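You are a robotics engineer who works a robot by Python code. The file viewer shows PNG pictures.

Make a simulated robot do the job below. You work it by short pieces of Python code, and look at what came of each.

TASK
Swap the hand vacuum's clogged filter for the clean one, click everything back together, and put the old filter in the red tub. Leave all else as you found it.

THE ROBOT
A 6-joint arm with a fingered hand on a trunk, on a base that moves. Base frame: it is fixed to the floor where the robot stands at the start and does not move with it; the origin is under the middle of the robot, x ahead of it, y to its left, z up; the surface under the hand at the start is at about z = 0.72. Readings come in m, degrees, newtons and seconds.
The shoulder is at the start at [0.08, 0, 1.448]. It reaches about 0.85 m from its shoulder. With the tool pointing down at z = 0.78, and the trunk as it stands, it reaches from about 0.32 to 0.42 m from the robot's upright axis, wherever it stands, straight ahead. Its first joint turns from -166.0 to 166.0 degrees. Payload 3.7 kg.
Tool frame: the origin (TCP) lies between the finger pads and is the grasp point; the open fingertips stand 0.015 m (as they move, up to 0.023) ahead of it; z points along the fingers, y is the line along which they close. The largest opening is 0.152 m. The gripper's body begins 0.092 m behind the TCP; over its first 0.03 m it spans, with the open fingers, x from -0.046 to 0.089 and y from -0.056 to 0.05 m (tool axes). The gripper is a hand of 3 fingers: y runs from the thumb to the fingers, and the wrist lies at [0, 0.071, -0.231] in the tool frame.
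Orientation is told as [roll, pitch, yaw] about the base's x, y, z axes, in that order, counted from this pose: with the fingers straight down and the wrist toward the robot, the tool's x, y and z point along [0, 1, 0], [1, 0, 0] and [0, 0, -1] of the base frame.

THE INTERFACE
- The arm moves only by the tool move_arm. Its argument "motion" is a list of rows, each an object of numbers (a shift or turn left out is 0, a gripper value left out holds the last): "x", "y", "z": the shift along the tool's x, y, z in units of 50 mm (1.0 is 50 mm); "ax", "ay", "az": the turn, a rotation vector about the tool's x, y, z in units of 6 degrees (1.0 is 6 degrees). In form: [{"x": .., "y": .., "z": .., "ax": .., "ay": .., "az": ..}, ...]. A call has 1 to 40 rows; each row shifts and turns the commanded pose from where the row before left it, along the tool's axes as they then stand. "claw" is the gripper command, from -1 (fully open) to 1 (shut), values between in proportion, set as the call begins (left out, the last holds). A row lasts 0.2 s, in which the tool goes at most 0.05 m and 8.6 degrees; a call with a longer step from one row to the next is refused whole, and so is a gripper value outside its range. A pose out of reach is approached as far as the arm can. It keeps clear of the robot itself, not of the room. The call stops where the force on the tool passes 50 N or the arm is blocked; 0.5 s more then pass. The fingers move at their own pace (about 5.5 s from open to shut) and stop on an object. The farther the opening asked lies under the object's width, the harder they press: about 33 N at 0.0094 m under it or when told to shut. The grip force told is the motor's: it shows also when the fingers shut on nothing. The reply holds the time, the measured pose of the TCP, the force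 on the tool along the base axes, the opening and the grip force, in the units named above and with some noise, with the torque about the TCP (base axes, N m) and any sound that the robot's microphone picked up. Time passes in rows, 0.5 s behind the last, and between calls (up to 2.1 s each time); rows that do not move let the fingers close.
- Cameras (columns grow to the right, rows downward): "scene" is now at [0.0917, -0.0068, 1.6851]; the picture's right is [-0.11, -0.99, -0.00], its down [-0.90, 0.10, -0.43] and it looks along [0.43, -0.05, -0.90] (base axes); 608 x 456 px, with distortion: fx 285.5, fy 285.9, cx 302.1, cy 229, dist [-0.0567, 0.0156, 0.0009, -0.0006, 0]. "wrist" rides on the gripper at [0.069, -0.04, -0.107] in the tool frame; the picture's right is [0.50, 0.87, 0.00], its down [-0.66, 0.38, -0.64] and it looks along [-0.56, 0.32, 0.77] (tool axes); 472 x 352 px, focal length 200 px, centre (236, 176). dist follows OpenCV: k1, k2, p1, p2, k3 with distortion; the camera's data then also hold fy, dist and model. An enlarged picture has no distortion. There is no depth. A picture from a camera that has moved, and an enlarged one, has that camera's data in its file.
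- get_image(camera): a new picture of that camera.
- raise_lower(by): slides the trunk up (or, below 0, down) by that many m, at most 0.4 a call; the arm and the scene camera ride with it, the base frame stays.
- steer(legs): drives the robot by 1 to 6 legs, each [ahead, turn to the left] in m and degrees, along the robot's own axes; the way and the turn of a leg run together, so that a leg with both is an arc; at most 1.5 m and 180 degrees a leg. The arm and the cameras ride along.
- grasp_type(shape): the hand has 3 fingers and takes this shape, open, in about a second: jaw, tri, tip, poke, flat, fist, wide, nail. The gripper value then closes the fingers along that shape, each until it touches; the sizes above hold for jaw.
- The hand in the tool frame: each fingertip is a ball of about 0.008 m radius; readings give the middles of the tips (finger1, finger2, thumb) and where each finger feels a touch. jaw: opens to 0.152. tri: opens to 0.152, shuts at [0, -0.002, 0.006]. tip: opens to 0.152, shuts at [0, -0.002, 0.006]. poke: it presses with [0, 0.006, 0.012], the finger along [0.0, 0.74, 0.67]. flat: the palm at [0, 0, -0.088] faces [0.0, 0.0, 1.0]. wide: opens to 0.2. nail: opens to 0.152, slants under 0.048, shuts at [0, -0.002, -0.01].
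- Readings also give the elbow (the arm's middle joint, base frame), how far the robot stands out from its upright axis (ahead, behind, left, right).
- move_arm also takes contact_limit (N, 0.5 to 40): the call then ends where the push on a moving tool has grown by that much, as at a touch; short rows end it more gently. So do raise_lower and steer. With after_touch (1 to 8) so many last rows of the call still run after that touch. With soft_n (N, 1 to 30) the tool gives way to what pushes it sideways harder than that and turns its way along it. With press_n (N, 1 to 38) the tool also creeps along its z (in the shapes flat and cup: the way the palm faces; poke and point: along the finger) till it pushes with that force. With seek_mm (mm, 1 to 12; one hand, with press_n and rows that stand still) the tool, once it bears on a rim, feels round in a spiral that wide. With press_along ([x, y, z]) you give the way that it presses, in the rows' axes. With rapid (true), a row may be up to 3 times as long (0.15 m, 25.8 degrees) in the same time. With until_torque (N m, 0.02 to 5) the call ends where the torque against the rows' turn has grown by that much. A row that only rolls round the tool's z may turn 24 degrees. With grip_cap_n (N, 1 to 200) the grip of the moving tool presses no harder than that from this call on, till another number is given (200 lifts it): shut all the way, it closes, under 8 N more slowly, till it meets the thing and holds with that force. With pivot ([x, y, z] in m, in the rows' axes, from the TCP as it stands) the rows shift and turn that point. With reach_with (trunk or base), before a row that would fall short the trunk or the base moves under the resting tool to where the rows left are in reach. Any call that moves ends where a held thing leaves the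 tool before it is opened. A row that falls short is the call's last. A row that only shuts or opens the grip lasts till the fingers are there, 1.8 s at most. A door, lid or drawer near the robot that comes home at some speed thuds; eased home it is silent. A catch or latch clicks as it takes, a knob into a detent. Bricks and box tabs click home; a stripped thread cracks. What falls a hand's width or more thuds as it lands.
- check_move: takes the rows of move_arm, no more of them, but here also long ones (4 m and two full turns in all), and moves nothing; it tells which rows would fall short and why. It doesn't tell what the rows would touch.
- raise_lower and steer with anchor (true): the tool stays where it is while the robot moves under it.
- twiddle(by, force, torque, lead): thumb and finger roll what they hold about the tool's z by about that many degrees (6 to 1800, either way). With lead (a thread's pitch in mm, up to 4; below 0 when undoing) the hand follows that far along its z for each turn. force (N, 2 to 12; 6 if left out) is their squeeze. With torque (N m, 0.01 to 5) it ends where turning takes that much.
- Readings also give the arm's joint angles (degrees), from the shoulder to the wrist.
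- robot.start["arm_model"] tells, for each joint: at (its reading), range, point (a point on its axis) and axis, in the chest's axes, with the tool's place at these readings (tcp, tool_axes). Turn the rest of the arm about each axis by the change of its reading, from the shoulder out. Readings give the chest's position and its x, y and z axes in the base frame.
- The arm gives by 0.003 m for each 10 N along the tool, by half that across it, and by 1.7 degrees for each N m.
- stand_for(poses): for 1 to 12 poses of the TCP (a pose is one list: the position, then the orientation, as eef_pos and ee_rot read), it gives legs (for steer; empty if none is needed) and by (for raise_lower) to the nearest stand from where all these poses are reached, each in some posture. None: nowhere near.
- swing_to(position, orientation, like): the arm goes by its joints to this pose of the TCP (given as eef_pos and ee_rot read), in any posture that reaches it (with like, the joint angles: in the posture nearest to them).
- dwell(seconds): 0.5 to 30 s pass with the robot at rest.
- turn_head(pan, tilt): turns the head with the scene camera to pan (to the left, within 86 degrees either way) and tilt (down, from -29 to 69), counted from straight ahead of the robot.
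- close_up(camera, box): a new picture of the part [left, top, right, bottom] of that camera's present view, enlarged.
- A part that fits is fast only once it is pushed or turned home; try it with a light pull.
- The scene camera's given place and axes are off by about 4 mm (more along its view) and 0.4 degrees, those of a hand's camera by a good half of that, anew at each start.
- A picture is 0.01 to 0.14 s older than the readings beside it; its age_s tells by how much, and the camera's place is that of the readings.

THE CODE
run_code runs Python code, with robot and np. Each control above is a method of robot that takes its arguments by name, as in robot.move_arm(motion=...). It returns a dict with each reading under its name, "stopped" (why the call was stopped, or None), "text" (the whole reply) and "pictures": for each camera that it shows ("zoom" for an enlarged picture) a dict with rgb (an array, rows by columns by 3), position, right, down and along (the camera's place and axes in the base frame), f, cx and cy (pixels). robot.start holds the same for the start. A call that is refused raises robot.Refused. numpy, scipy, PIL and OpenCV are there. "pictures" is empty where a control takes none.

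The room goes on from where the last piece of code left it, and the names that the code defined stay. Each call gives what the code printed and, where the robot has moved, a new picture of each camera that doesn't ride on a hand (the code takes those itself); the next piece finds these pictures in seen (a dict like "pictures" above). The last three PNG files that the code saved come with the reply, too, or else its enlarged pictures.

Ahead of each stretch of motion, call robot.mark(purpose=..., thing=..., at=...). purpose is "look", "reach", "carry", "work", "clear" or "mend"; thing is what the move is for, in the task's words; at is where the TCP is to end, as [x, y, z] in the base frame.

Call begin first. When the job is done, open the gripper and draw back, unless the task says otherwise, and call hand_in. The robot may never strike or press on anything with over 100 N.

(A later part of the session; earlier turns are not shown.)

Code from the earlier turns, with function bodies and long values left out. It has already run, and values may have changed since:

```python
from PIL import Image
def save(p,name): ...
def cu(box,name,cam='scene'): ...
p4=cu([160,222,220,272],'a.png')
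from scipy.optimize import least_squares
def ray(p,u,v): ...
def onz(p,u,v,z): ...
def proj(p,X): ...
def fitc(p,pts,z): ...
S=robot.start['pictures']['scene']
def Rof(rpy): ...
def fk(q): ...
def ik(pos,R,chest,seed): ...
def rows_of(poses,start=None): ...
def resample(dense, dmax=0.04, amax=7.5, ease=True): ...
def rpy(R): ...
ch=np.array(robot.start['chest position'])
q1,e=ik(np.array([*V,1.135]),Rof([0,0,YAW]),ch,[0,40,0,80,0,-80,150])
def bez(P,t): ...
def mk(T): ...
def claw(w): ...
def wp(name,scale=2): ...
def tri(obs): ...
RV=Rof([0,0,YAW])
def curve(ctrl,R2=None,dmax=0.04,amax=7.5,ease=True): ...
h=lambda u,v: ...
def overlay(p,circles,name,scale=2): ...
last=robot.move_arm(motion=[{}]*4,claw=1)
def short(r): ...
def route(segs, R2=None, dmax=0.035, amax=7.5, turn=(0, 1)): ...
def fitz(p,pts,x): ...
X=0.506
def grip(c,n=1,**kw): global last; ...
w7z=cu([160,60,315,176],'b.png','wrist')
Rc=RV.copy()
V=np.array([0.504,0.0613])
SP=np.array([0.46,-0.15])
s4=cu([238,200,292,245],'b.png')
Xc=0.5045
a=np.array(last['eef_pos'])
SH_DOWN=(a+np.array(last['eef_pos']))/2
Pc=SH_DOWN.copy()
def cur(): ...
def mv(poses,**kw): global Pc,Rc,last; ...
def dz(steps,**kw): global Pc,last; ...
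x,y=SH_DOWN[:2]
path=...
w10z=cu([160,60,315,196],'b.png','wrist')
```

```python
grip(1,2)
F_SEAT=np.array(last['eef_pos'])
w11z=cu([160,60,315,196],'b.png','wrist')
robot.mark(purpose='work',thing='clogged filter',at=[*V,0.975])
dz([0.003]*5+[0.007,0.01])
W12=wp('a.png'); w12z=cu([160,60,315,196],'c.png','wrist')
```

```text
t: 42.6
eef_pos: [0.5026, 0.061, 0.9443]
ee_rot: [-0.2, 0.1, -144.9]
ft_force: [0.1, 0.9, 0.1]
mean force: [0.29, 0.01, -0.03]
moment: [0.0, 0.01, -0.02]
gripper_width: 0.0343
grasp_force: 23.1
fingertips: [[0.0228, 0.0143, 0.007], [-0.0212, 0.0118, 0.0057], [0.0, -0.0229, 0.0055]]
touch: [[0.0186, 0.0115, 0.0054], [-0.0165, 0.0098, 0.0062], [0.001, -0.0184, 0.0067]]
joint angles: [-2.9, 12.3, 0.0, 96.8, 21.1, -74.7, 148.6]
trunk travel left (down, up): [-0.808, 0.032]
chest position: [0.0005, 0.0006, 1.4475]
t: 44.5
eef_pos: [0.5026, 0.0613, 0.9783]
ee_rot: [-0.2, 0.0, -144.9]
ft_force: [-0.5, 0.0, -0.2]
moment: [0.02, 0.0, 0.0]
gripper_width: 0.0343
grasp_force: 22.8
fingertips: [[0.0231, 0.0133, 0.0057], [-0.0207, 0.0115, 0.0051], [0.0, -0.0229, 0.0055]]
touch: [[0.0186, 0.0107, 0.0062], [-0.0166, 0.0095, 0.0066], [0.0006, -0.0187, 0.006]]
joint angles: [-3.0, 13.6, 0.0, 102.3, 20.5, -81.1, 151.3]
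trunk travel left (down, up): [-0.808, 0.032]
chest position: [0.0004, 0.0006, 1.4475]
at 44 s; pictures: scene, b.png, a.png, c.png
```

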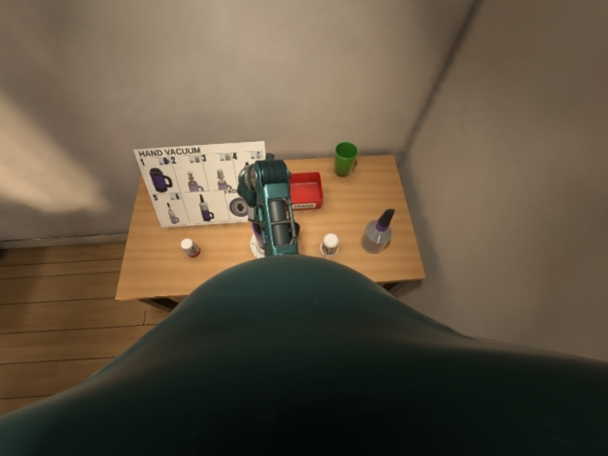

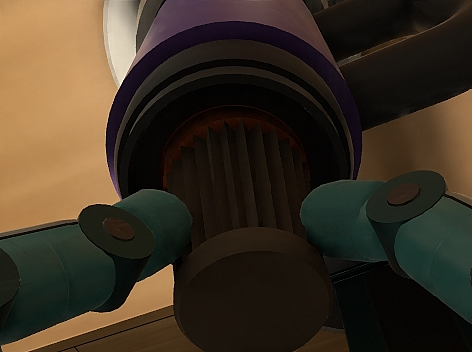

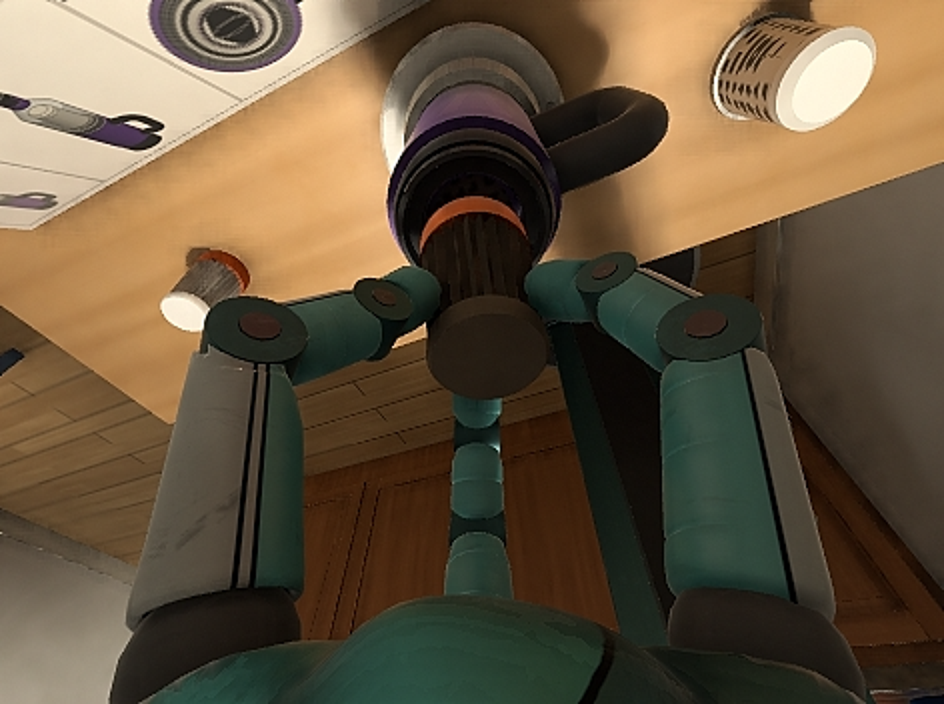

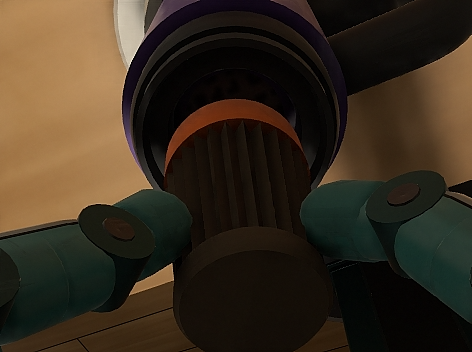

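```python
T=np.array([0.692,-0.073])
path=route([[(*V,1.025),(0.56,0.02,1.03),(*T,1.03)]],RV,dmax=0.035)
c=robot.check_move(motion=rows_of(path)); print(c['text'],ik(np.array([*T,1.005]),RV,ch,q1))
def rl(by,**kw):
    global last,Pc
    last=robot.raise_lower(by=by,**kw); print(short(last))
    Pc=np.array(last['eef_pos']) if last['stopped'] else Pc+[0,0,by]
    return last
if 'every row' in c['text']:
    robot.mark(purpose='carry',thing='clogged filter',at=[*T,0.787])
    mv(path); rl(-0.228)
    dz([-0.003]*9,contact_limit=3)
    W13=wp('a.png')
```

```text
every row is in reach
fingertips at the last pose, as now bent (base frame): [[0.694, -0.1, 1.024], [0.669, -0.063, 1.025], [0.71, -0.06, 1.024]] (array([ 11.5379,  58.5467,   0.    ,  25.0791,  33.218 , -58.3672,
       122.1028]), np.float64(1.4500121645223737e-14))
t: 46.8
eef_pos: [0.6925, -0.0726, 1.0318]
ee_rot: [-0.4, 0.1, -144.9]
ft_force: [1.1, 0.1, 0.0]
moment: [0.03, 0.03, 0.0]
gripper_width: 0.0342
grasp_force: 22.8
fingertips: [[0.023, 0.0133, 0.005], [-0.0207, 0.0115, 0.0051], [-0.0004, -0.0218, 0.0051]]
touch: [[0.0191, 0.0111, 0.0061], [-0.0169, 0.01, 0.0061], [0.0009, -0.0175, 0.0055]]
joint angles: [11.8, 56.6, 0.0, 34.9, 31.4, -65.5, 126.6]
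trunk travel left (down, up): [-0.808, 0.032]
chest position: [0.0007, 0.0004, 1.4475]
t: 50.1
eef_pos: [0.6923, -0.0742, 0.8027]
ee_rot: [-0.2, 0.2, -144.9]
ft_force: [0.6, -0.5, 0.2]
moment: [0.01, 0.03, 0.0]
gripper_width: 0.0343
grasp_force: 23.1
fingertips: [[0.0227, 0.0128, 0.0059], [-0.0207, 0.0115, 0.0051], [0.0002, -0.0233, 0.0061]]
touch: [[0.0187, 0.0119, 0.0063], [-0.0181, 0.01, 0.0061], [0.0014, -0.0182, 0.0064]]
joint angles: [11.8, 56.3, 0.0, 35.6, 31.3, -65.6, 126.8]
trunk travel left (down, up): [-0.58, 0.26]
chest position: [-0.0007, -0.0003, 1.2202]
t: 52.0
eef_pos: [0.6918, -0.074, 0.7894]
ee_rot: [-0.2, 0.1, -144.9]
ft_force: [-0.6, 0.3, 0.7]
moment: [-0.03, 0.02, 0.01]
gripper_width: 0.0342
grasp_force: 28.5
fingertips: [[0.0224, 0.013, 0.0045], [-0.0207, 0.0115, 0.0051], [0.0, -0.0217, 0.0052]]
touch: [[0.0201, 0.0109, 0.0048], [-0.0172, 0.0105, 0.0065], [0.0001, -0.0178, 0.0059]]
joint angles: [11.8, 57.7, 0.0, 29.6, 32.4, -61.8, 124.1]
trunk travel left (down, up): [-0.58, 0.26]
chest position: [-0.0008, -0.0003, 1.2201]
stopped in row 7: the force on the tool changed by as much as was asked; the commanded pose now lies on the row's line, as far along as the tool got
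at 52 s; pictures: scene, a.png
```

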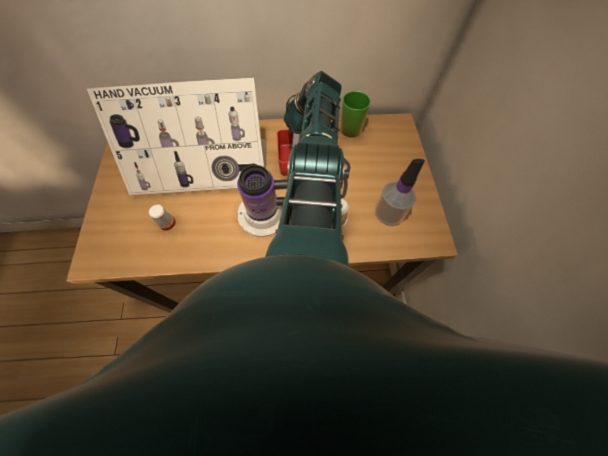

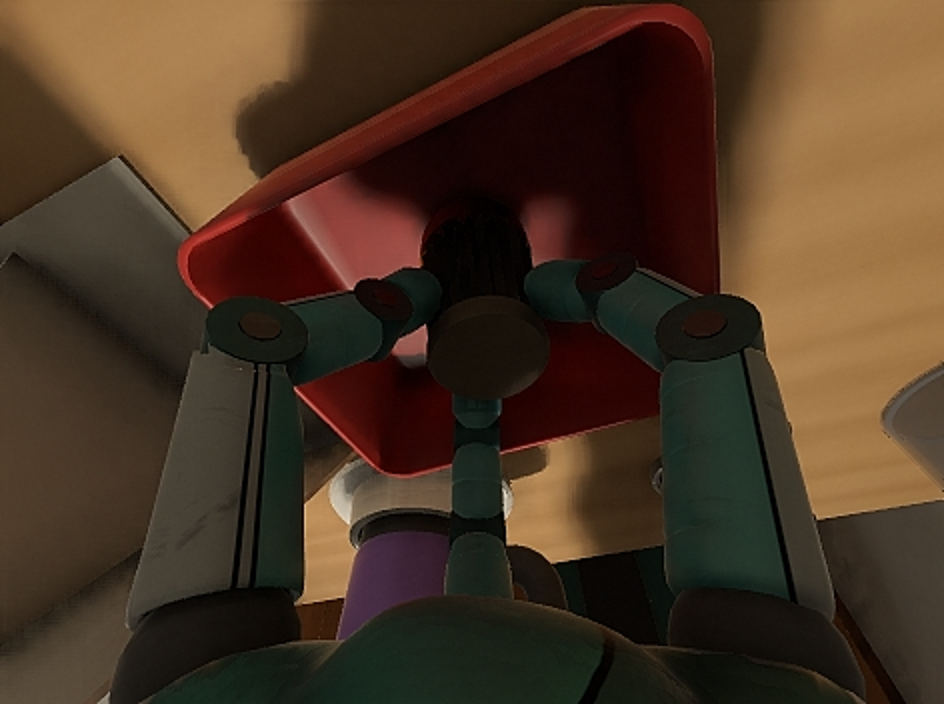

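```python
s5=cu([228,158,288,208],'a.png'); s6=cu([135,195,190,240],'b.png')
Sx=seen['scene']
print('card top right',tri([(S,265,141),(Sx,254,78)]),'top left',tri([(S,134,150),(Sx,87,89)]))
```

```text
card top right (array([0.7526, 0.0431, 0.982 ]), [0.001, 0.001]) top left (array([0.7603, 0.4622, 0.9884]), [0.0005, 0.0005])
at 52 s; pictures: a.png, b.png
```

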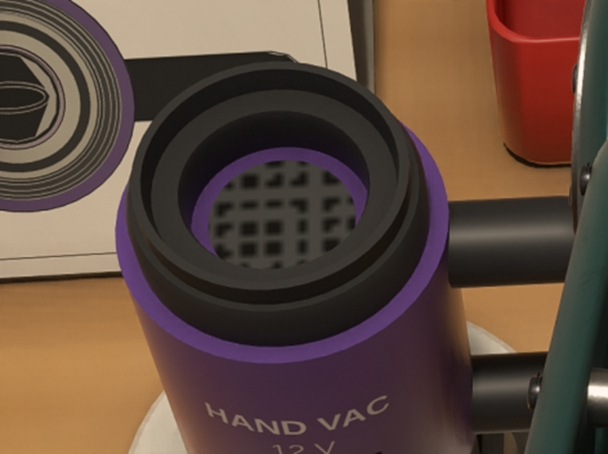

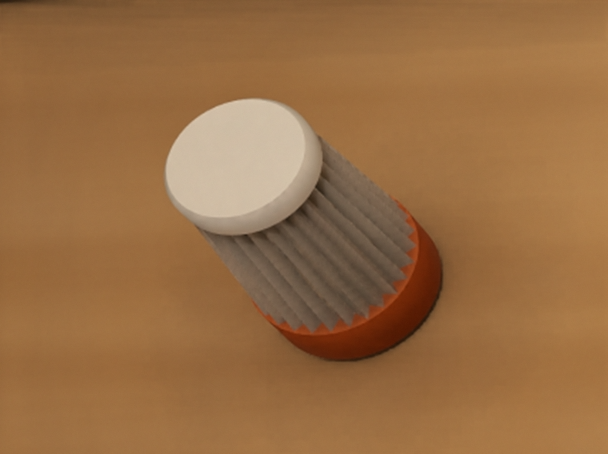

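```python
print('purple',fitc(s5,[(117,240),(140,305),(200,350),(275,363),(370,335),(430,275),(448,210),(425,140)],0.878))
print('socket',fitz(s5,[(178,200),(205,140),(275,110),(345,135),(369,190),(340,245),(270,270),(205,250)],0.5065))
print('outer ring inner',fitz(s5,[(142,195),(180,112),(275,77),(365,110),(398,180),(365,250),(265,289),(175,260)],0.5065))
print('clean base',fitc(s6,[(442,268),(425,315),(385,350),(340,361),(300,350)],0.72),onz(s6,236,158,0.796))
C=np.array([0.503,0.342]); RC=Rof([0,0,-122])
robot.mark(purpose='clear',thing='clogged filter',at=[*T,0.89])
grip(claw(0.06)); Pc=np.array(last['eef_pos'])
rl(0.10)
path=route([[(0.62,-0.072,0.95),(0.57,-0.03,0.965),(0.54,0.06,0.96)],[(0.505,0.18,0.95),(*C,0.93),(*C,0.83)]],RC,dmax=0.035)
c=robot.check_move(motion=rows_of(path+[(np.array([*C,0.78]),RC)])); print(c['text'])
if 'every row' in c['text']:
    robot.mark(purpose='reach',thing='clean filter',at=[*C,0.785])
    mv(path); W14=wp('a.png'); w14z=cu([170,50,305,151],'b.png','wrist')
```

```text
purple (array([0.5069, 0.0632, 0.0453]), np.float64(0.0006482098843016218))
socket (0.8924, (array([0.5065, 0.0634, 0.0256]), np.float64(0.0005263745156999268)))
outer ring inner (0.8961, (array([0.5065, 0.0639, 0.034 ]), np.float64(0.0005913998276075236)))
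clean base (array([0.5046, 0.3451, 0.0243]), np.float64(0.00035775028554972665)) [0.5042 0.3446 0.796 ]
t: 53.3
eef_pos: [0.6925, -0.0735, 0.7897]
ee_rot: [-0.2, 0.1, -144.9]
ft_force: [0.9, 1.0, -0.2]
mean force: [0.03, 0.16, 0.39]
moment: [0.02, 0.03, -0.02]
gripper_width: 0.06
grasp_force: 0.0
fingertips: [[0.0337, 0.0189, 0.0066], [-0.0343, 0.0194, 0.0065], [0.0, -0.0377, 0.0059]]
joint angles: [11.8, 57.6, 0.0, 29.7, 32.5, -61.8, 124.1]
trunk travel left (down, up): [-0.58, 0.26]
chest position: [-0.0005, -0.0003, 1.2201]
t: 55.1
eef_pos: [0.6915, -0.0727, 0.8877]
ee_rot: [-0.2, 0.1, -144.9]
ft_force: [-0.3, 0.1, 0.2]
moment: [0.01, 0.02, 0.01]
gripper_width: 0.0599
grasp_force: 0.0
fingertips: [[0.0337, 0.0189, 0.0066], [-0.0343, 0.0194, 0.0065], [0.0, -0.0377, 0.0059]]
joint angles: [11.8, 57.4, 0.0, 30.0, 32.4, -61.8, 124.2]
trunk travel left (down, up): [-0.68, 0.16]
chest position: [-0.0003, 0.0, 1.3208]
every row is in reach
fingertips at the last pose, as now bent (base frame): [[0.52, 0.309, 0.776], [0.463, 0.343, 0.776], [0.522, 0.374, 0.776]]
t: 59.1
eef_pos: [0.5015, 0.3399, 0.8313]
ee_rot: [-0.4, 0.2, -122.0]
ft_force: [-0.1, 0.1, 0.1]
moment: [-0.02, -0.03, 0.02]
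gripper_width: 0.0599
grasp_force: 0.0
fingertips: [[0.0337, 0.0189, 0.0066], [-0.0343, 0.0194, 0.0065], [0.0, -0.0377, 0.0059]]
joint angles: [-35.9, 32.3, 0.0, 67.9, 16.1, -63.1, 155.6]
trunk travel left (down, up): [-0.68, 0.16]
chest position: [-0.0004, 0.0002, 1.3208]
at 59 s; pictures: scene, a.png, b.png
```

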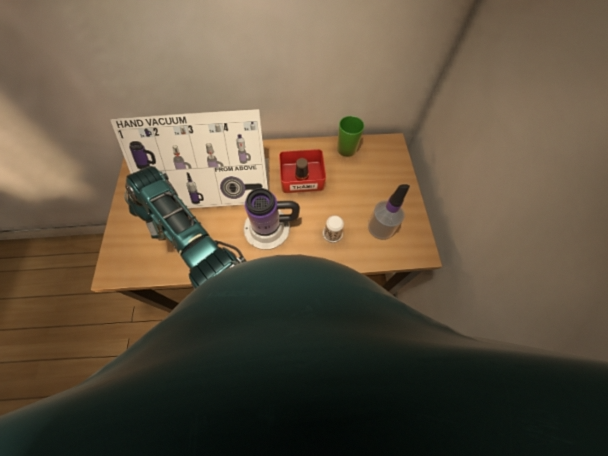

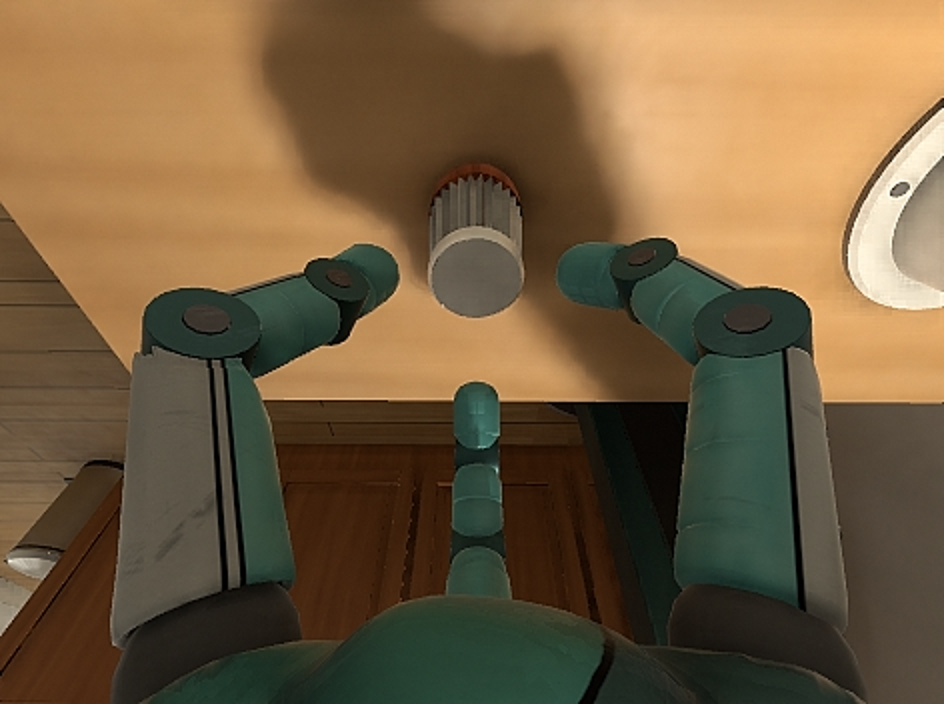

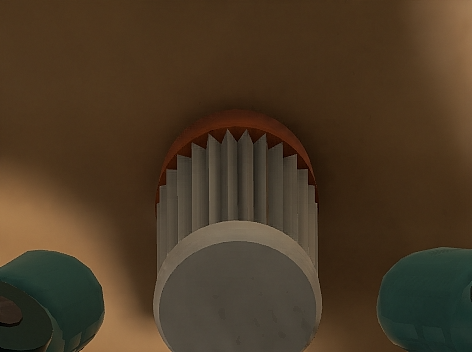

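```python
print('base',fitc(w14z,[(170,146),(200,119),(236,110),(275,120),(303,147)],0.72))
for z in (0.794,0.796,0.798): print('top',z,fitc(w14z,[(159,305),(180,262),(238,241),(295,262),(316,308),(305,348),(170,348)],z))
for z in (0.954,0.956,0.958): print('old top',z,fitc(w10z,[(160,300),(185,255),(236,240),(290,257),(312,300),(290,337),(182,337)],z))
print(w14z['position'],W14['position'],Pc)
```

```text
base (array([0.5003, 0.3401, 0.0248]), np.float64(3.45597006211687e-05))
top 0.794 (array([0.4994, 0.3398, 0.0187]), np.float64(0.00018592798400937985))
top 0.796 (array([0.5006, 0.3398, 0.0184]), np.float64(0.0001833474430335165))
top 0.798 (array([0.5018, 0.3398, 0.0182]), np.float64(0.000180766902060564))
old top 0.954 (array([0.502 , 0.0619, 0.0184]), np.float64(0.00018011356202523796))
old top 0.956 (array([0.5036, 0.0612, 0.018 ]), np.float64(0.00017637676590323906))
old top 0.958 (array([0.5051, 0.0605, 0.0177]), np.float64(0.00017263996978089322))
[0.5836 0.3376 0.9381] [0.5836 0.3376 0.9381] [0.503 0.342 0.83 ]
at 59 s; pictures: none, as the robot has not moved
```

```python
C=np.array([0.5002,0.3422])
mv(curve([(*C,0.81),(*C,0.783)],RC,dmax=0.02),claw=claw(0.05))
grip(1,3,grip_cap_n=10)
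W15=wp('a.png'); w15z=cu([160,60,315,196],'b.png','wrist')
```

```text
t: 60.3
eef_pos: [0.4989, 0.3436, 0.7847]
ee_rot: [-0.4, 0.3, -122.1]
ft_force: [-0.3, -0.3, 0.3]
moment: [-0.02, 0.0, -0.01]
gripper_width: 0.0507
grasp_force: 0.1
fingertips: [[0.028, 0.0157, 0.0055], [-0.028, 0.0159, 0.0061], [0.0002, -0.0325, 0.0066]]
joint angles: [-36.4, 32.5, 0.0, 57.3, 17.6, -53.0, 152.6]
trunk travel left (down, up): [-0.68, 0.16]
chest position: [-0.0005, 0.0002, 1.3208]
t: 62.2
eef_pos: [0.4986, 0.3435, 0.7848]
ee_rot: [-0.3, 0.3, -122.0]
ft_force: [-0.6, -0.4, 0.5]
mean force: [0.03, -0.15, 0.19]
moment: [0.03, 0.0, 0.0]
gripper_width: 0.0384
grasp_force: 7.3
fingertips: [[0.0245, 0.0133, 0.0059], [-0.0186, 0.0112, 0.0042], [-0.0002, -0.0266, 0.0055]]
touch: [[0.0202, 0.0108, 0.0054], [-0.014, 0.0089, 0.0058], [0.0018, -0.0214, 0.0058]]
joint angles: [-36.4, 32.4, 0.0, 57.5, 17.6, -53.0, 152.6]
trunk travel left (down, up): [-0.68, 0.16]
chest position: [-0.0006, 0.0002, 1.3208]
at 62 s; pictures: scene, a.png, b.png
```

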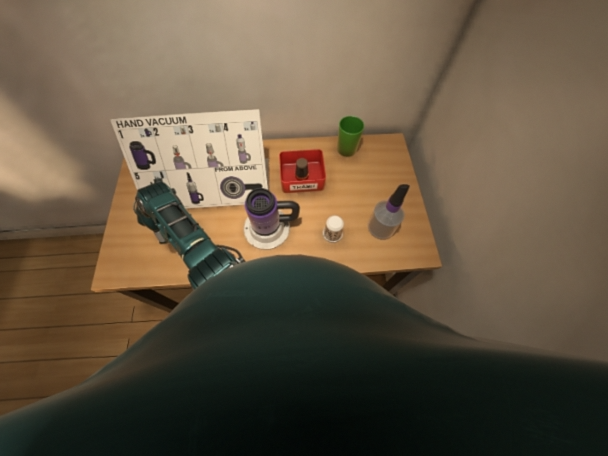

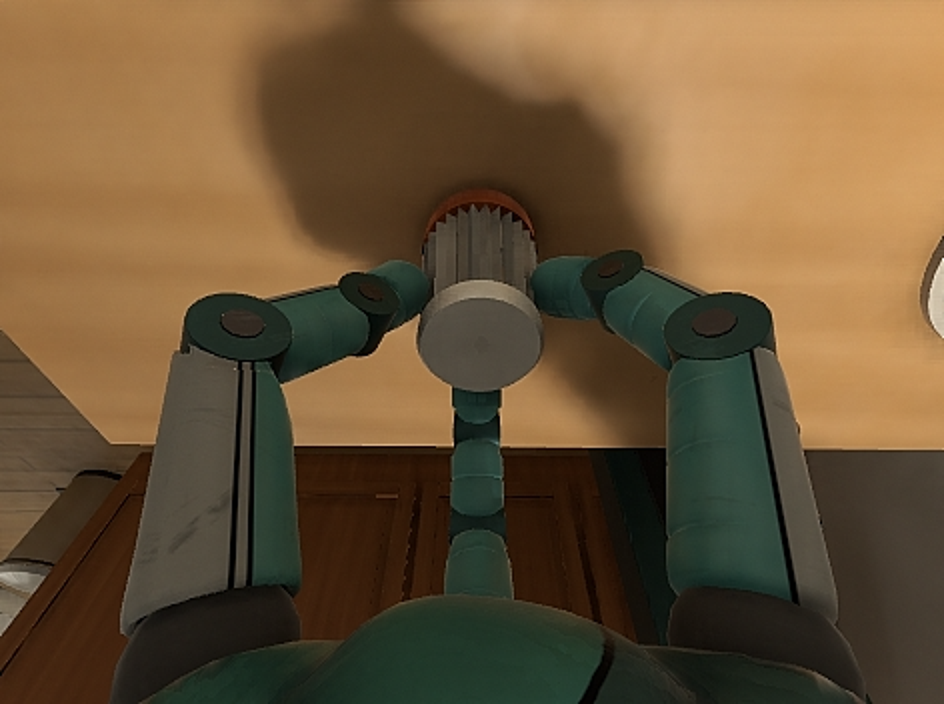

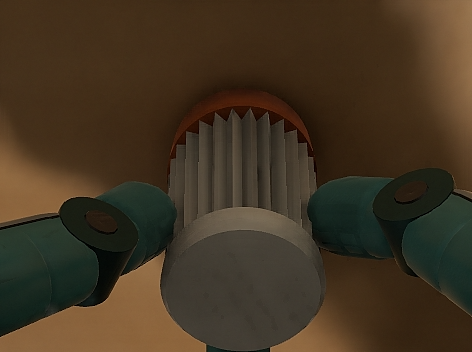

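```python
Pc=np.array([0.4988,0.3435,0.7847])
robot.mark(purpose='carry',thing='clean filter',at=[0.5016,0.064,0.944])
rl(0.127)
F=np.array([0.5016,0.064])
path=route([[(0.499,0.32,1.0),(*F,1.05),(*F,0.972)]],RV,dmax=0.03)
print([p.round(3) for p,R in path])
mv(path)
W16=wp('a.png'); w16z=cu([160,60,315,196],'b.png','wrist')
```

```text
t: 64.3
eef_pos: [0.4974, 0.3426, 0.9117]
ee_rot: [-0.4, 0.3, -122.0]
ft_force: [0.2, -0.1, -0.8]
moment: [0.0, 0.01, 0.01]
gripper_width: 0.0387
grasp_force: 8.5
fingertips: [[0.0245, 0.0133, 0.0059], [-0.0186, 0.0112, 0.0042], [-0.0004, -0.0267, 0.0045]]
touch: [[0.0197, 0.0108, 0.0061], [-0.0129, 0.0081, 0.0056], [0.0019, -0.021, 0.0063]]
joint angles: [-36.5, 32.3, 0.0, 57.6, 17.6, -53.0, 152.7]
trunk travel left (down, up): [-0.807, 0.033]
chest position: [-0.0, -0.0007, 1.4469]
[array([0.499, 0.338, 0.925]), array([0.499, 0.321, 0.946]), array([0.499, 0.3  , 0.963]), array([0.499, 0.276, 0.977]), array([0.5  , 0.25 , 0.988]), array([0.5  , 0.224, 0.997]), array([0.5  , 0.197, 1.004]), array([0.501, 0.17 , 1.008]), array([0.501, 0.142, 1.011]), array([0.501, 0.115, 1.009]), array([0.501, 0.088, 1.003]), array([0.502, 0.067, 0.985]), array([0.502, 0.064, 0.972])]
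t: 67.3
eef_pos: [0.5013, 0.0629, 0.9708]
ee_rot: [-0.2, 0.2, -144.8]
ft_force: [-0.4, -1.2, -1.0]
moment: [-0.01, 0.03, 0.01]
gripper_width: 0.0381
grasp_force: 10.0
fingertips: [[0.0252, 0.0139, 0.005], [-0.0186, 0.0112, 0.0042], [-0.0004, -0.0267, 0.0045]]
touch: [[0.0202, 0.0111, 0.0063], [-0.0131, 0.0079, 0.0061], [0.0019, -0.0212, 0.0062]]
joint angles: [-3.1, 13.2, 0.0, 101.7, 20.5, -80.2, 150.9]
trunk travel left (down, up): [-0.807, 0.033]
chest position: [-0.0002, -0.0008, 1.4469]
at 67 s; pictures: scene, a.png, b.png
```

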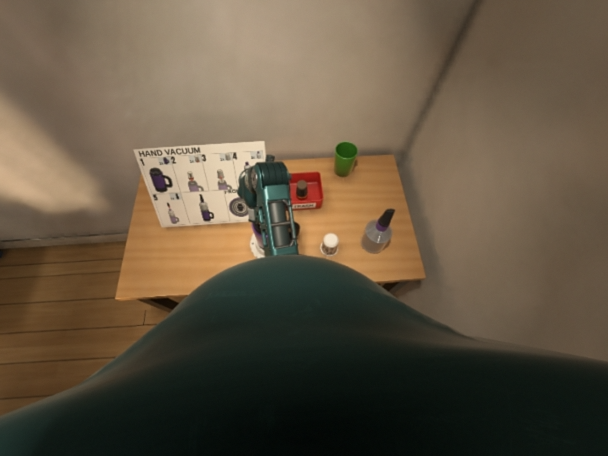

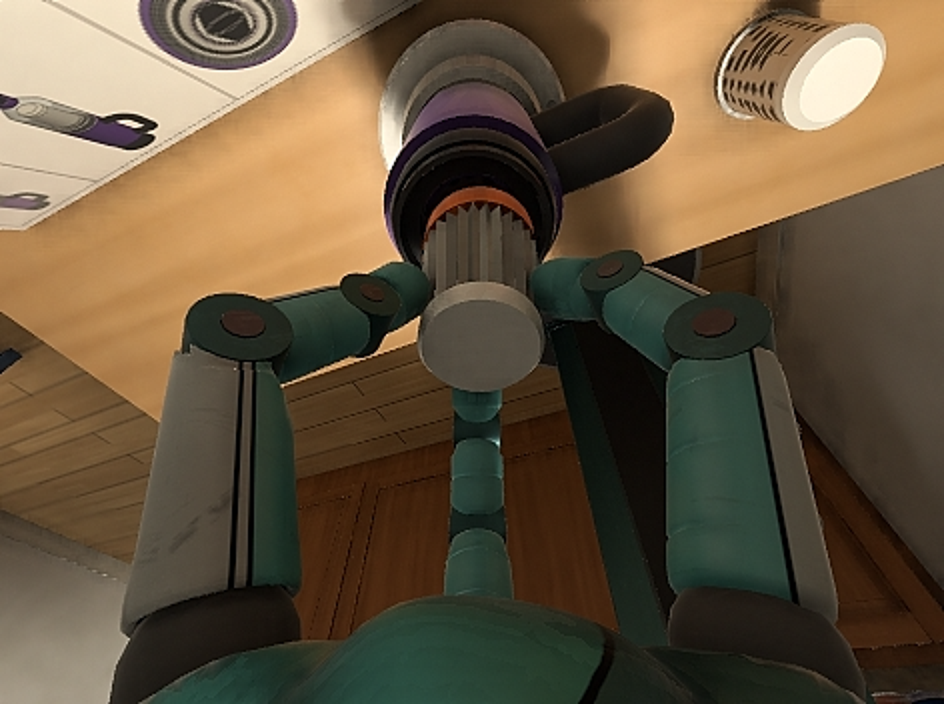

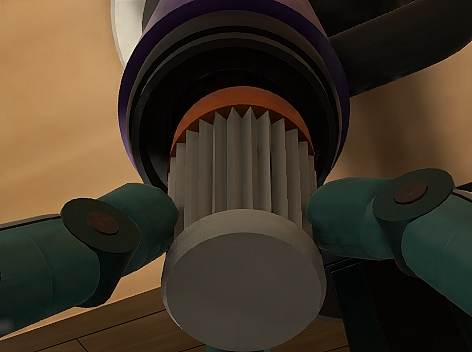

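```python
def bright(p,name,scale=2,g=0.55):
    a=(255*(p['rgb']/255.)**g).astype(np.uint8); im=Image.fromarray(a); im.resize((im.width*scale,im.height*scale),Image.BICUBIC).save(name)
w17=cu([187,50,287,125],'a.png','wrist'); bright(w17,'a.png'); print(w17['position'])
```

```text
[0.5746 0.0279 1.0767]
at 67 s; pictures: a.png
```

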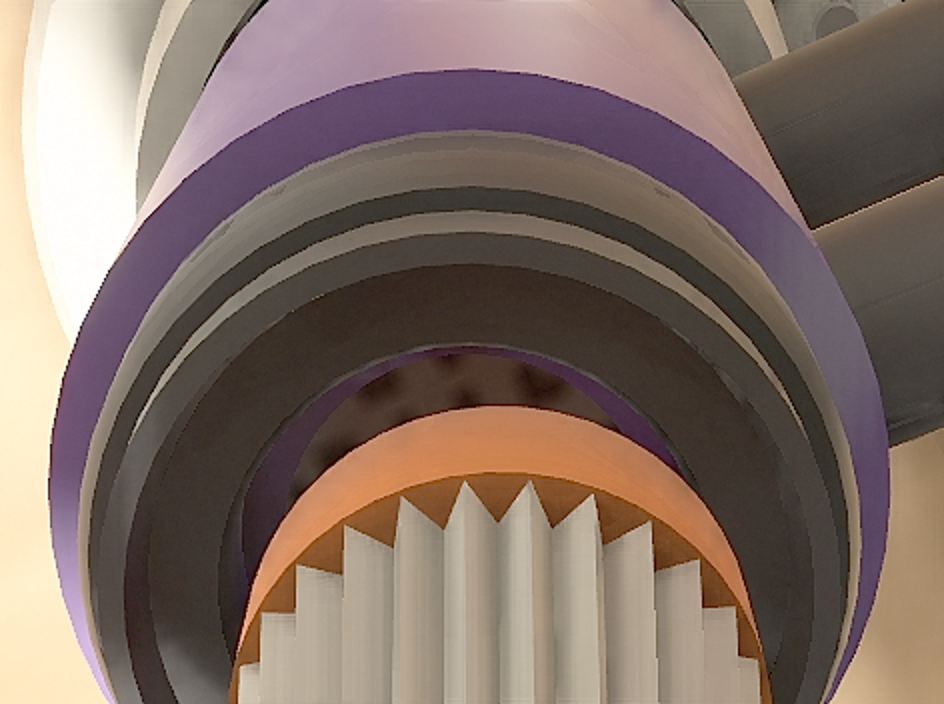

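```python
H=lambda L:[h(*x) for x in L]
def fitr(p,pts,z,r):
    P=np.array([onz(p,u,v,z)[:2] for u,v in pts])
    s=least_squares(lambda c:np.linalg.norm(P-c,axis=1)-r,V); return s.x,np.abs(s.fun).max().round(4)
print('purple',fitc(w17,H([(50,480),(90,310),(250,140),(475,69),(700,135),(850,295),(890,470),(860,630),(80,650)]),0.878))
so=H([(218,560),(250,470),(340,380),(475,345),(600,378),(690,470),(725,545)])
print('socket',fitc(w17,so,0.8924))
zt=w17['position'][2]-0.107
fb=H([(262,560),(310,485),(400,425),(505,405),(610,428),(700,495),(735,555)])
print('filter base',zt,fitc(w17,fb,zt-0.0645),fitr(w17,fb,zt-0.0645,0.0245))
print('filter top',fitc(w16z,[(163,295),(185,252),(243,235),(300,253),(322,292),(300,332),(243,349),(185,332)],zt+0.0115))
print('on table: top',fitc(w15z,[(162,293),(184,250),(242,233),(299,251),(321,291),(299,331),(242,348),(184,331)],0.796),fitc(w15z,[(175,135),(200,101),(245,88),(290,103),(312,138)],0.72))
```

```text
purple (array([0.5031, 0.0612, 0.0449]), np.float64(0.0005893374920846253))
socket (array([0.5018, 0.0616, 0.0262]), np.float64(0.000322619337255383))
filter base 0.9697 (array([0.501 , 0.0591, 0.0247]), np.float64(6.548640538826811e-05)) (array([0.5011, 0.059 ]), np.float64(0.0001))
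filter top (array([0.5007, 0.0599, 0.0186]), np.float64(0.0007843855911609486))
on table: top (array([0.5004, 0.3407, 0.0184]), np.float64(0.0007628464738087364)) (array([0.4994, 0.3397, 0.025 ]), np.float64(0.00018239809314417668))
at 67 s; pictures: none, as the robot has not moved
```

```python
F=Pc[:2]+[0.0012,0.0024]
robot.mark(purpose='work',thing='clean filter',at=[*F,0.944])
mv([(np.array([*F,z]),RV) for z in (0.968,0.964,0.960,0.956,0.952,0.949,0.946,0.944,0.942,0.940,0.938)],contact_limit=4)
W18=wp('a.png'); w18z=cu([160,60,315,196],'b.png','wrist'); bright(w18z,'b.png'); bright(w10z,'c.png')
```

```text
t: 70.0
eef_pos: [0.5018, 0.0661, 0.9409]
ee_rot: [-0.2, 0.2, -144.8]
ft_force: [-0.7, -0.3, 1.1]
moment: [0.03, -0.01, -0.01]
gripper_width: 0.0385
grasp_force: 10.5
fingertips: [[0.0252, 0.0139, 0.005], [-0.0175, 0.0108, 0.0063], [-0.0004, -0.0267, 0.0045]]
touch: [[0.0196, 0.0105, 0.0063], [-0.0135, 0.0081, 0.0053], [0.002, -0.0206, 0.0059]]
joint angles: [-3.7, 12.2, 0.0, 96.7, 20.6, -74.3, 149.2]
trunk travel left (down, up): [-0.807, 0.033]
chest position: [-0.0003, -0.0011, 1.4469]
stopped in row 11: the force on the tool changed by as much as was asked; the commanded pose now lies on the row's line, as far along as the tool got
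at 70 s; pictures: scene, a.png, b.png, c.png
```

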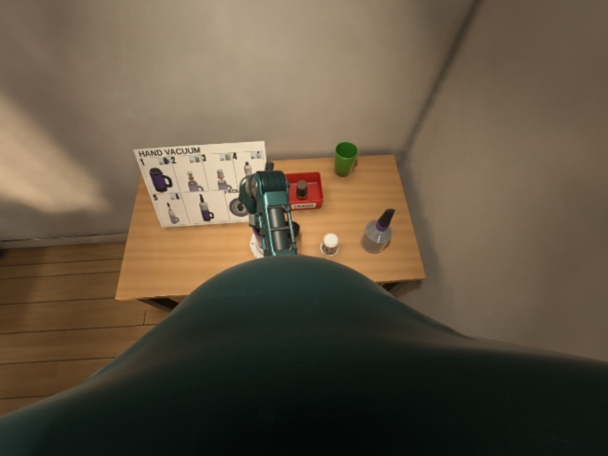

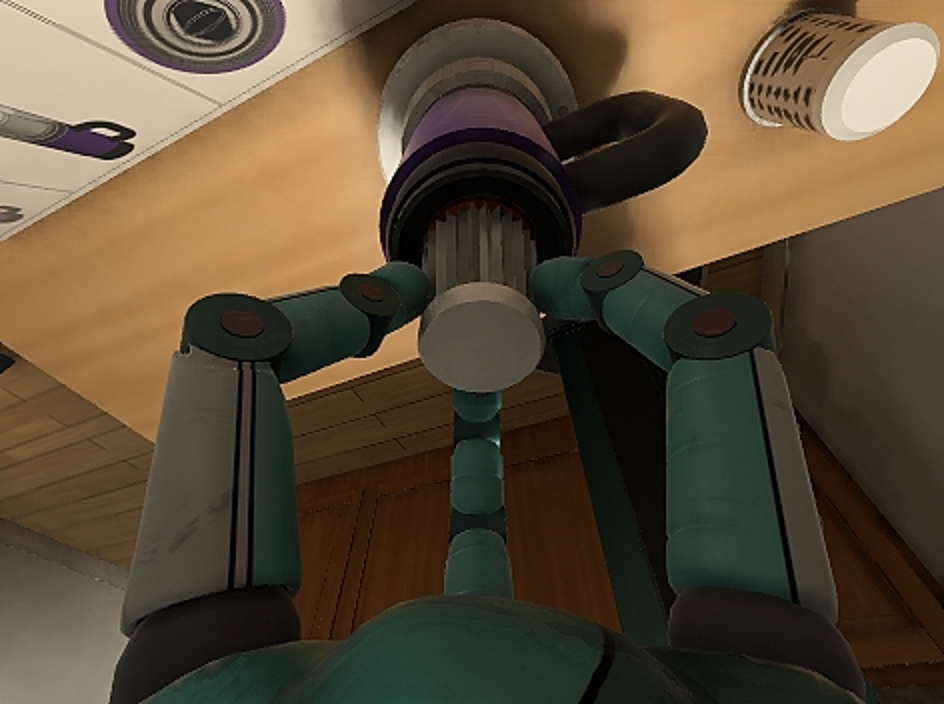

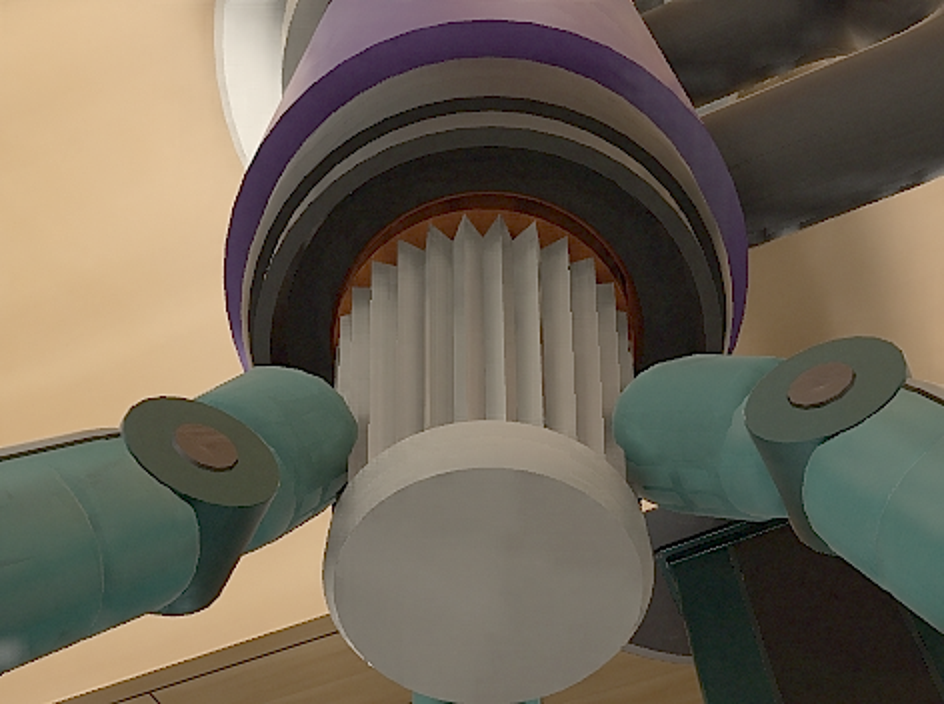

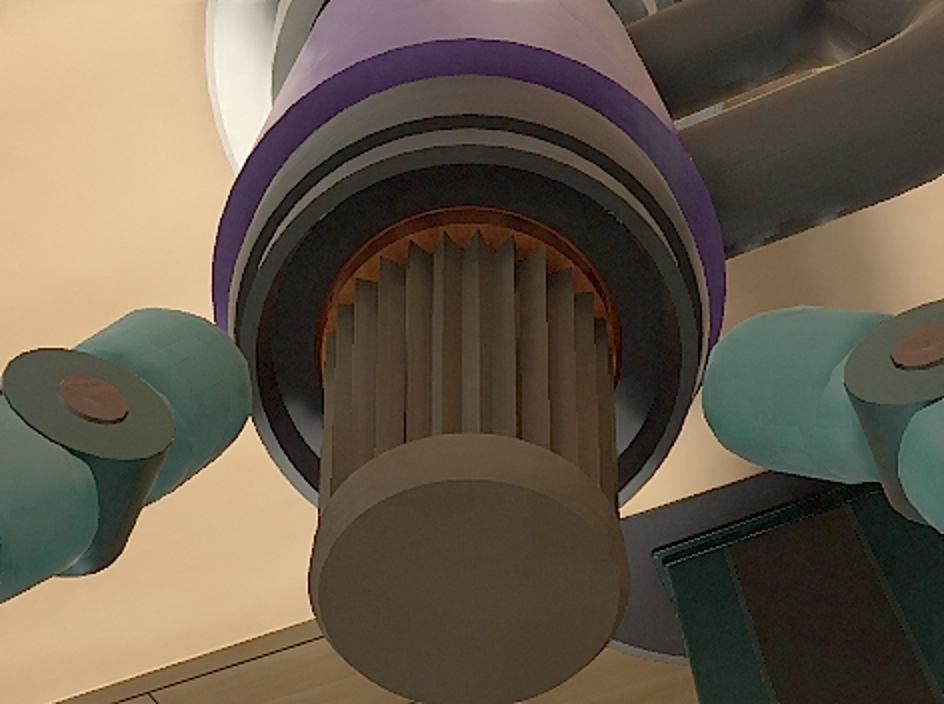

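```python
Rc=RV.copy()
robot.mark(purpose='clear',thing='clean filter',at=[*Pc])
grip(claw(0.056)); Pc=(Pc+np.array(last['eef_pos']))/2
robot.mark(purpose='reach',thing='filter shroud',at=[*SH_DOWN])
x,y=SH_DOWN[:2]; a,b=Pc[:2]
path=route([[(a,b,0.97)],[(a,b,1.015),(0.494,0.01,1.0),(0.484,-0.04,0.995)],[(0.472,-0.10,0.99),(x,y,0.96),(x,y,0.86)],[(x,y,0.782)]],RV,dmax=0.03)
mv(path,claw=claw(0.072))
W19=wp('a.png'); w19z=cu([160,60,315,196],'b.png','wrist'); s7=cu([238,200,292,245],'c.png')
```

```text
t: 71.3
eef_pos: [0.502, 0.0663, 0.9405]
ee_rot: [-0.2, 0.2, -144.8]
ft_force: [0.2, 0.1, 0.0]
mean force: [0.01, 0.03, 0.66]
moment: [-0.03, -0.01, -0.01]
gripper_width: 0.0568
grasp_force: 0.1
fingertips: [[0.0314, 0.0185, 0.0062], [-0.0316, 0.0182, 0.005], [0.0006, -0.0353, 0.0059]]
joint angles: [-3.7, 12.2, 0.0, 96.6, 20.6, -74.2, 149.2]
trunk travel left (down, up): [-0.807, 0.033]
chest position: [-0.0002, -0.0009, 1.4469]
t: 75.0
eef_pos: [0.4634, -0.1461, 0.7797]
ee_rot: [-0.2, 0.1, -144.8]
ft_force: [-0.4, -0.2, 0.2]
moment: [0.0, 0.01, 0.0]
gripper_width: 0.0731
grasp_force: 0.0
fingertips: [[0.0374, 0.0223, 0.0058], [-0.0368, 0.0225, 0.0057], [0.0001, -0.0441, 0.0062]]
joint angles: [30.0, 18.8, 0.0, 50.9, 43.1, -58.9, 95.5]
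trunk travel left (down, up): [-0.807, 0.033]
chest position: [-0.0001, -0.0011, 1.4469]
at 75 s; pictures: scene, a.png, b.png, c.png
```

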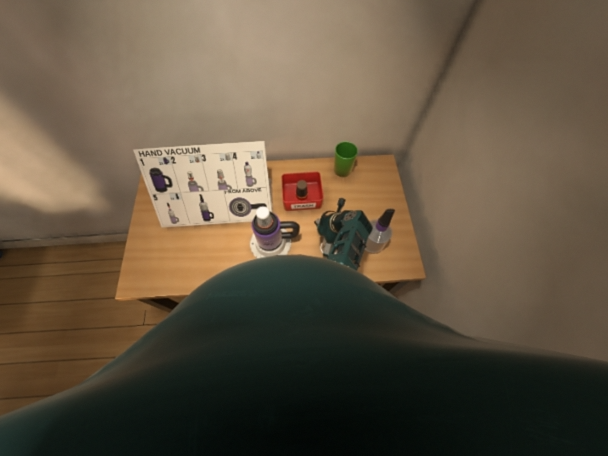

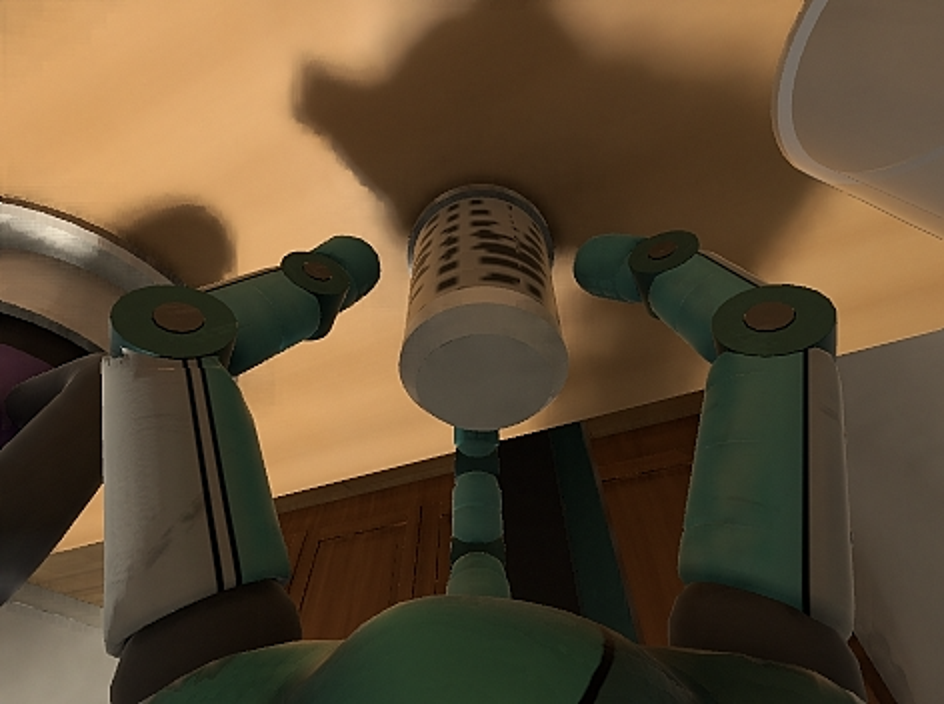

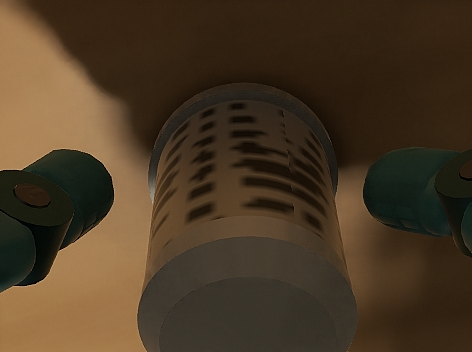

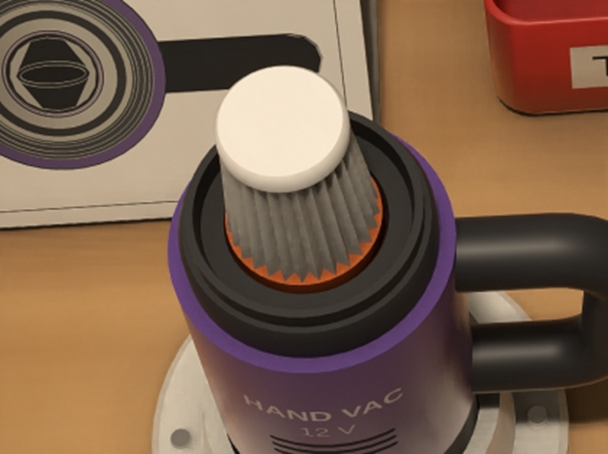

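```python
Pc=np.array(last['eef_pos']); tgt=np.array([0.4614,-0.1478,0.7805])
mv([(tgt,RV)]*6,claw=1,grip_cap_n=20)
if last['grasp_force']<10: grip(1,1)
w20=cu([160,60,315,196],'c.png','wrist')
robot.mark(purpose='carry',thing='filter shroud',at=[*V,0.955])
x,y=tgt[:2]
path=route([[(x,y,0.90)],[(x,y,1.03),(0.485,-0.09,1.055),(0.498,0.02,1.055)],[(*V,1.055),(*V,1.026)]],RV,dmax=0.03)
mv(path)
W21=wp('a.png'); w21=cu([180,50,295,136],'b.png','wrist'); bright(w21,'b.png')
```

```text
t: 76.6
eef_pos: [0.4615, -0.1484, 0.7821]
ee_rot: [-0.2, 0.2, -144.8]
ft_force: [0.4, 1.5, 0.0]
mean force: [-0.34, 0.11, 0.11]
moment: [0.03, 0.01, -0.01]
gripper_width: 0.0494
grasp_force: 20.0
fingertips: [[0.0274, 0.0149, 0.0063], [-0.0269, 0.0157, 0.006], [-0.0001, -0.0335, 0.0065]]
touch: [[0.0218, 0.0127, 0.0064], [-0.0237, 0.0125, 0.0074], [-0.0016, -0.0274, 0.0053]]
joint angles: [30.4, 18.4, 0.0, 51.7, 43.0, -59.6, 95.5]
trunk travel left (down, up): [-0.807, 0.033]
chest position: [-0.0001, -0.001, 1.4469]
t: 80.3
eef_pos: [0.5046, 0.0598, 1.0265]
ee_rot: [-0.2, 0.1, -144.8]
ft_force: [0.5, -0.4, -0.2]
moment: [0.0, -0.04, -0.01]
gripper_width: 0.0491
grasp_force: 19.9
fingertips: [[0.0266, 0.0147, 0.0055], [-0.0261, 0.016, 0.0054], [0.0001, -0.0322, 0.0058]]
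touch: [[0.0227, 0.0131, 0.0062], [-0.023, 0.0121, 0.0062], [-0.0005, -0.0266, 0.006]]
joint angles: [-2.9, 17.3, 0.0, 108.7, 20.3, -90.8, 154.6]
trunk travel left (down, up): [-0.807, 0.033]
chest position: [-0.0004, -0.0006, 1.4467]
at 80 s; pictures: scene, c.png, a.png, b.png
```

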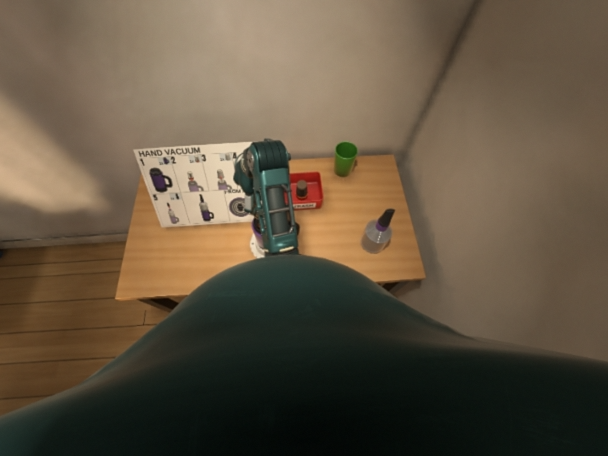

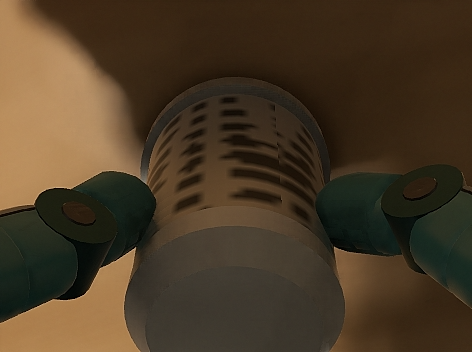

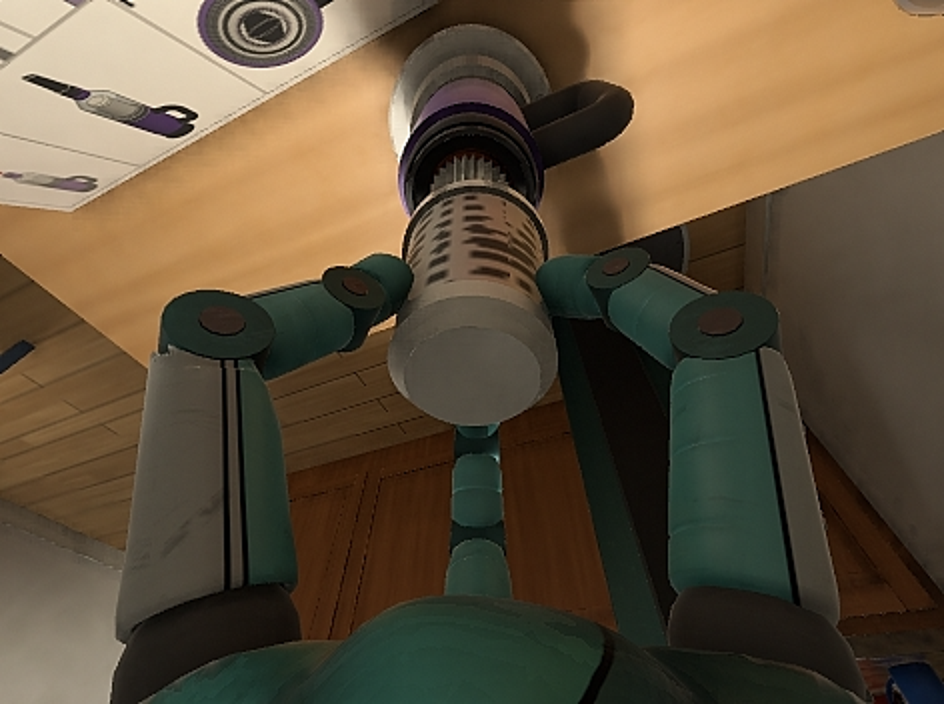

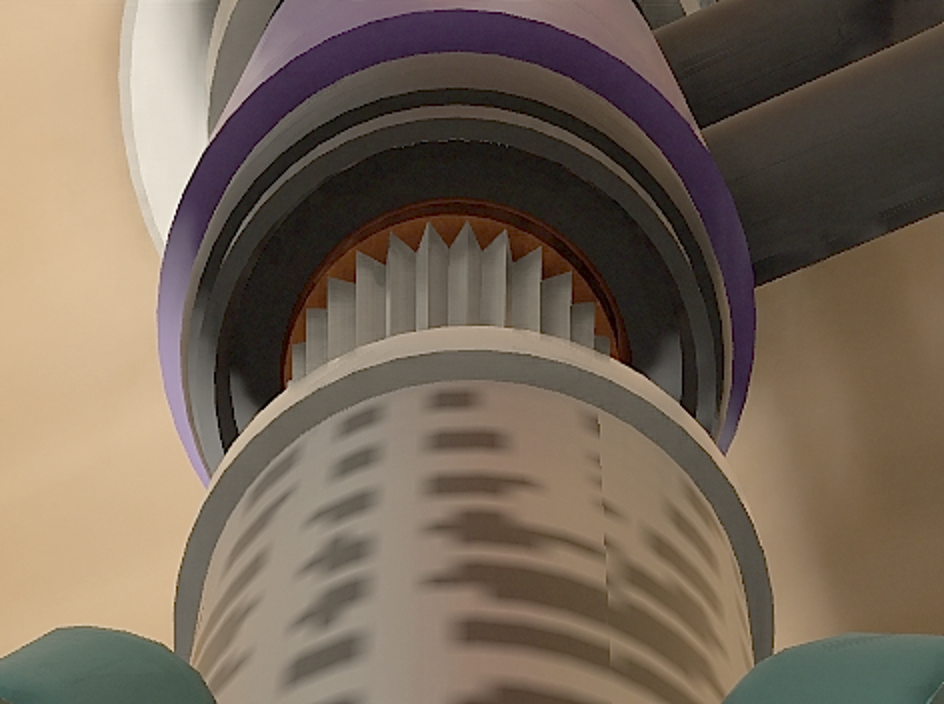

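```python
zt=w21['position'][2]-0.107; print(w21['position'],zt)
print('purple',fitc(w21,H([(157,325),(185,190),(300,55),(460,9),(620,52),(730,185),(757,320),(740,420),(185,445)]),0.878))
print('flange top',fitc(w21,H([(175,620),(205,500),(310,390),(475,349),(640,397),(745,505),(775,620)]),zt-0.053))
print('flange bottom',fitc(w21,H([(235,445),(330,360),(475,325),(620,362),(710,443)]),zt-0.0615))
print('seated earlier: purple',fitc(w7z,[(98,150),(125,70),(180,30),(240,18),(305,32),(360,80),(383,160)],0.878))
```

```text
[0.5774 0.0264 1.1325] 1.0255
purple (array([0.5039, 0.0619, 0.045 ]), np.float64(0.00041862622868919785))
flange top (array([0.502 , 0.0606, 0.032 ]), np.float64(0.0002641364867883994))
flange bottom (array([0.5022, 0.0605, 0.0315]), np.float64(5.633409888811114e-05))
seated earlier: purple (array([0.5045, 0.062 , 0.0451]), np.float64(0.0005409785941404774))
at 80 s; pictures: none, as the robot has not moved
```

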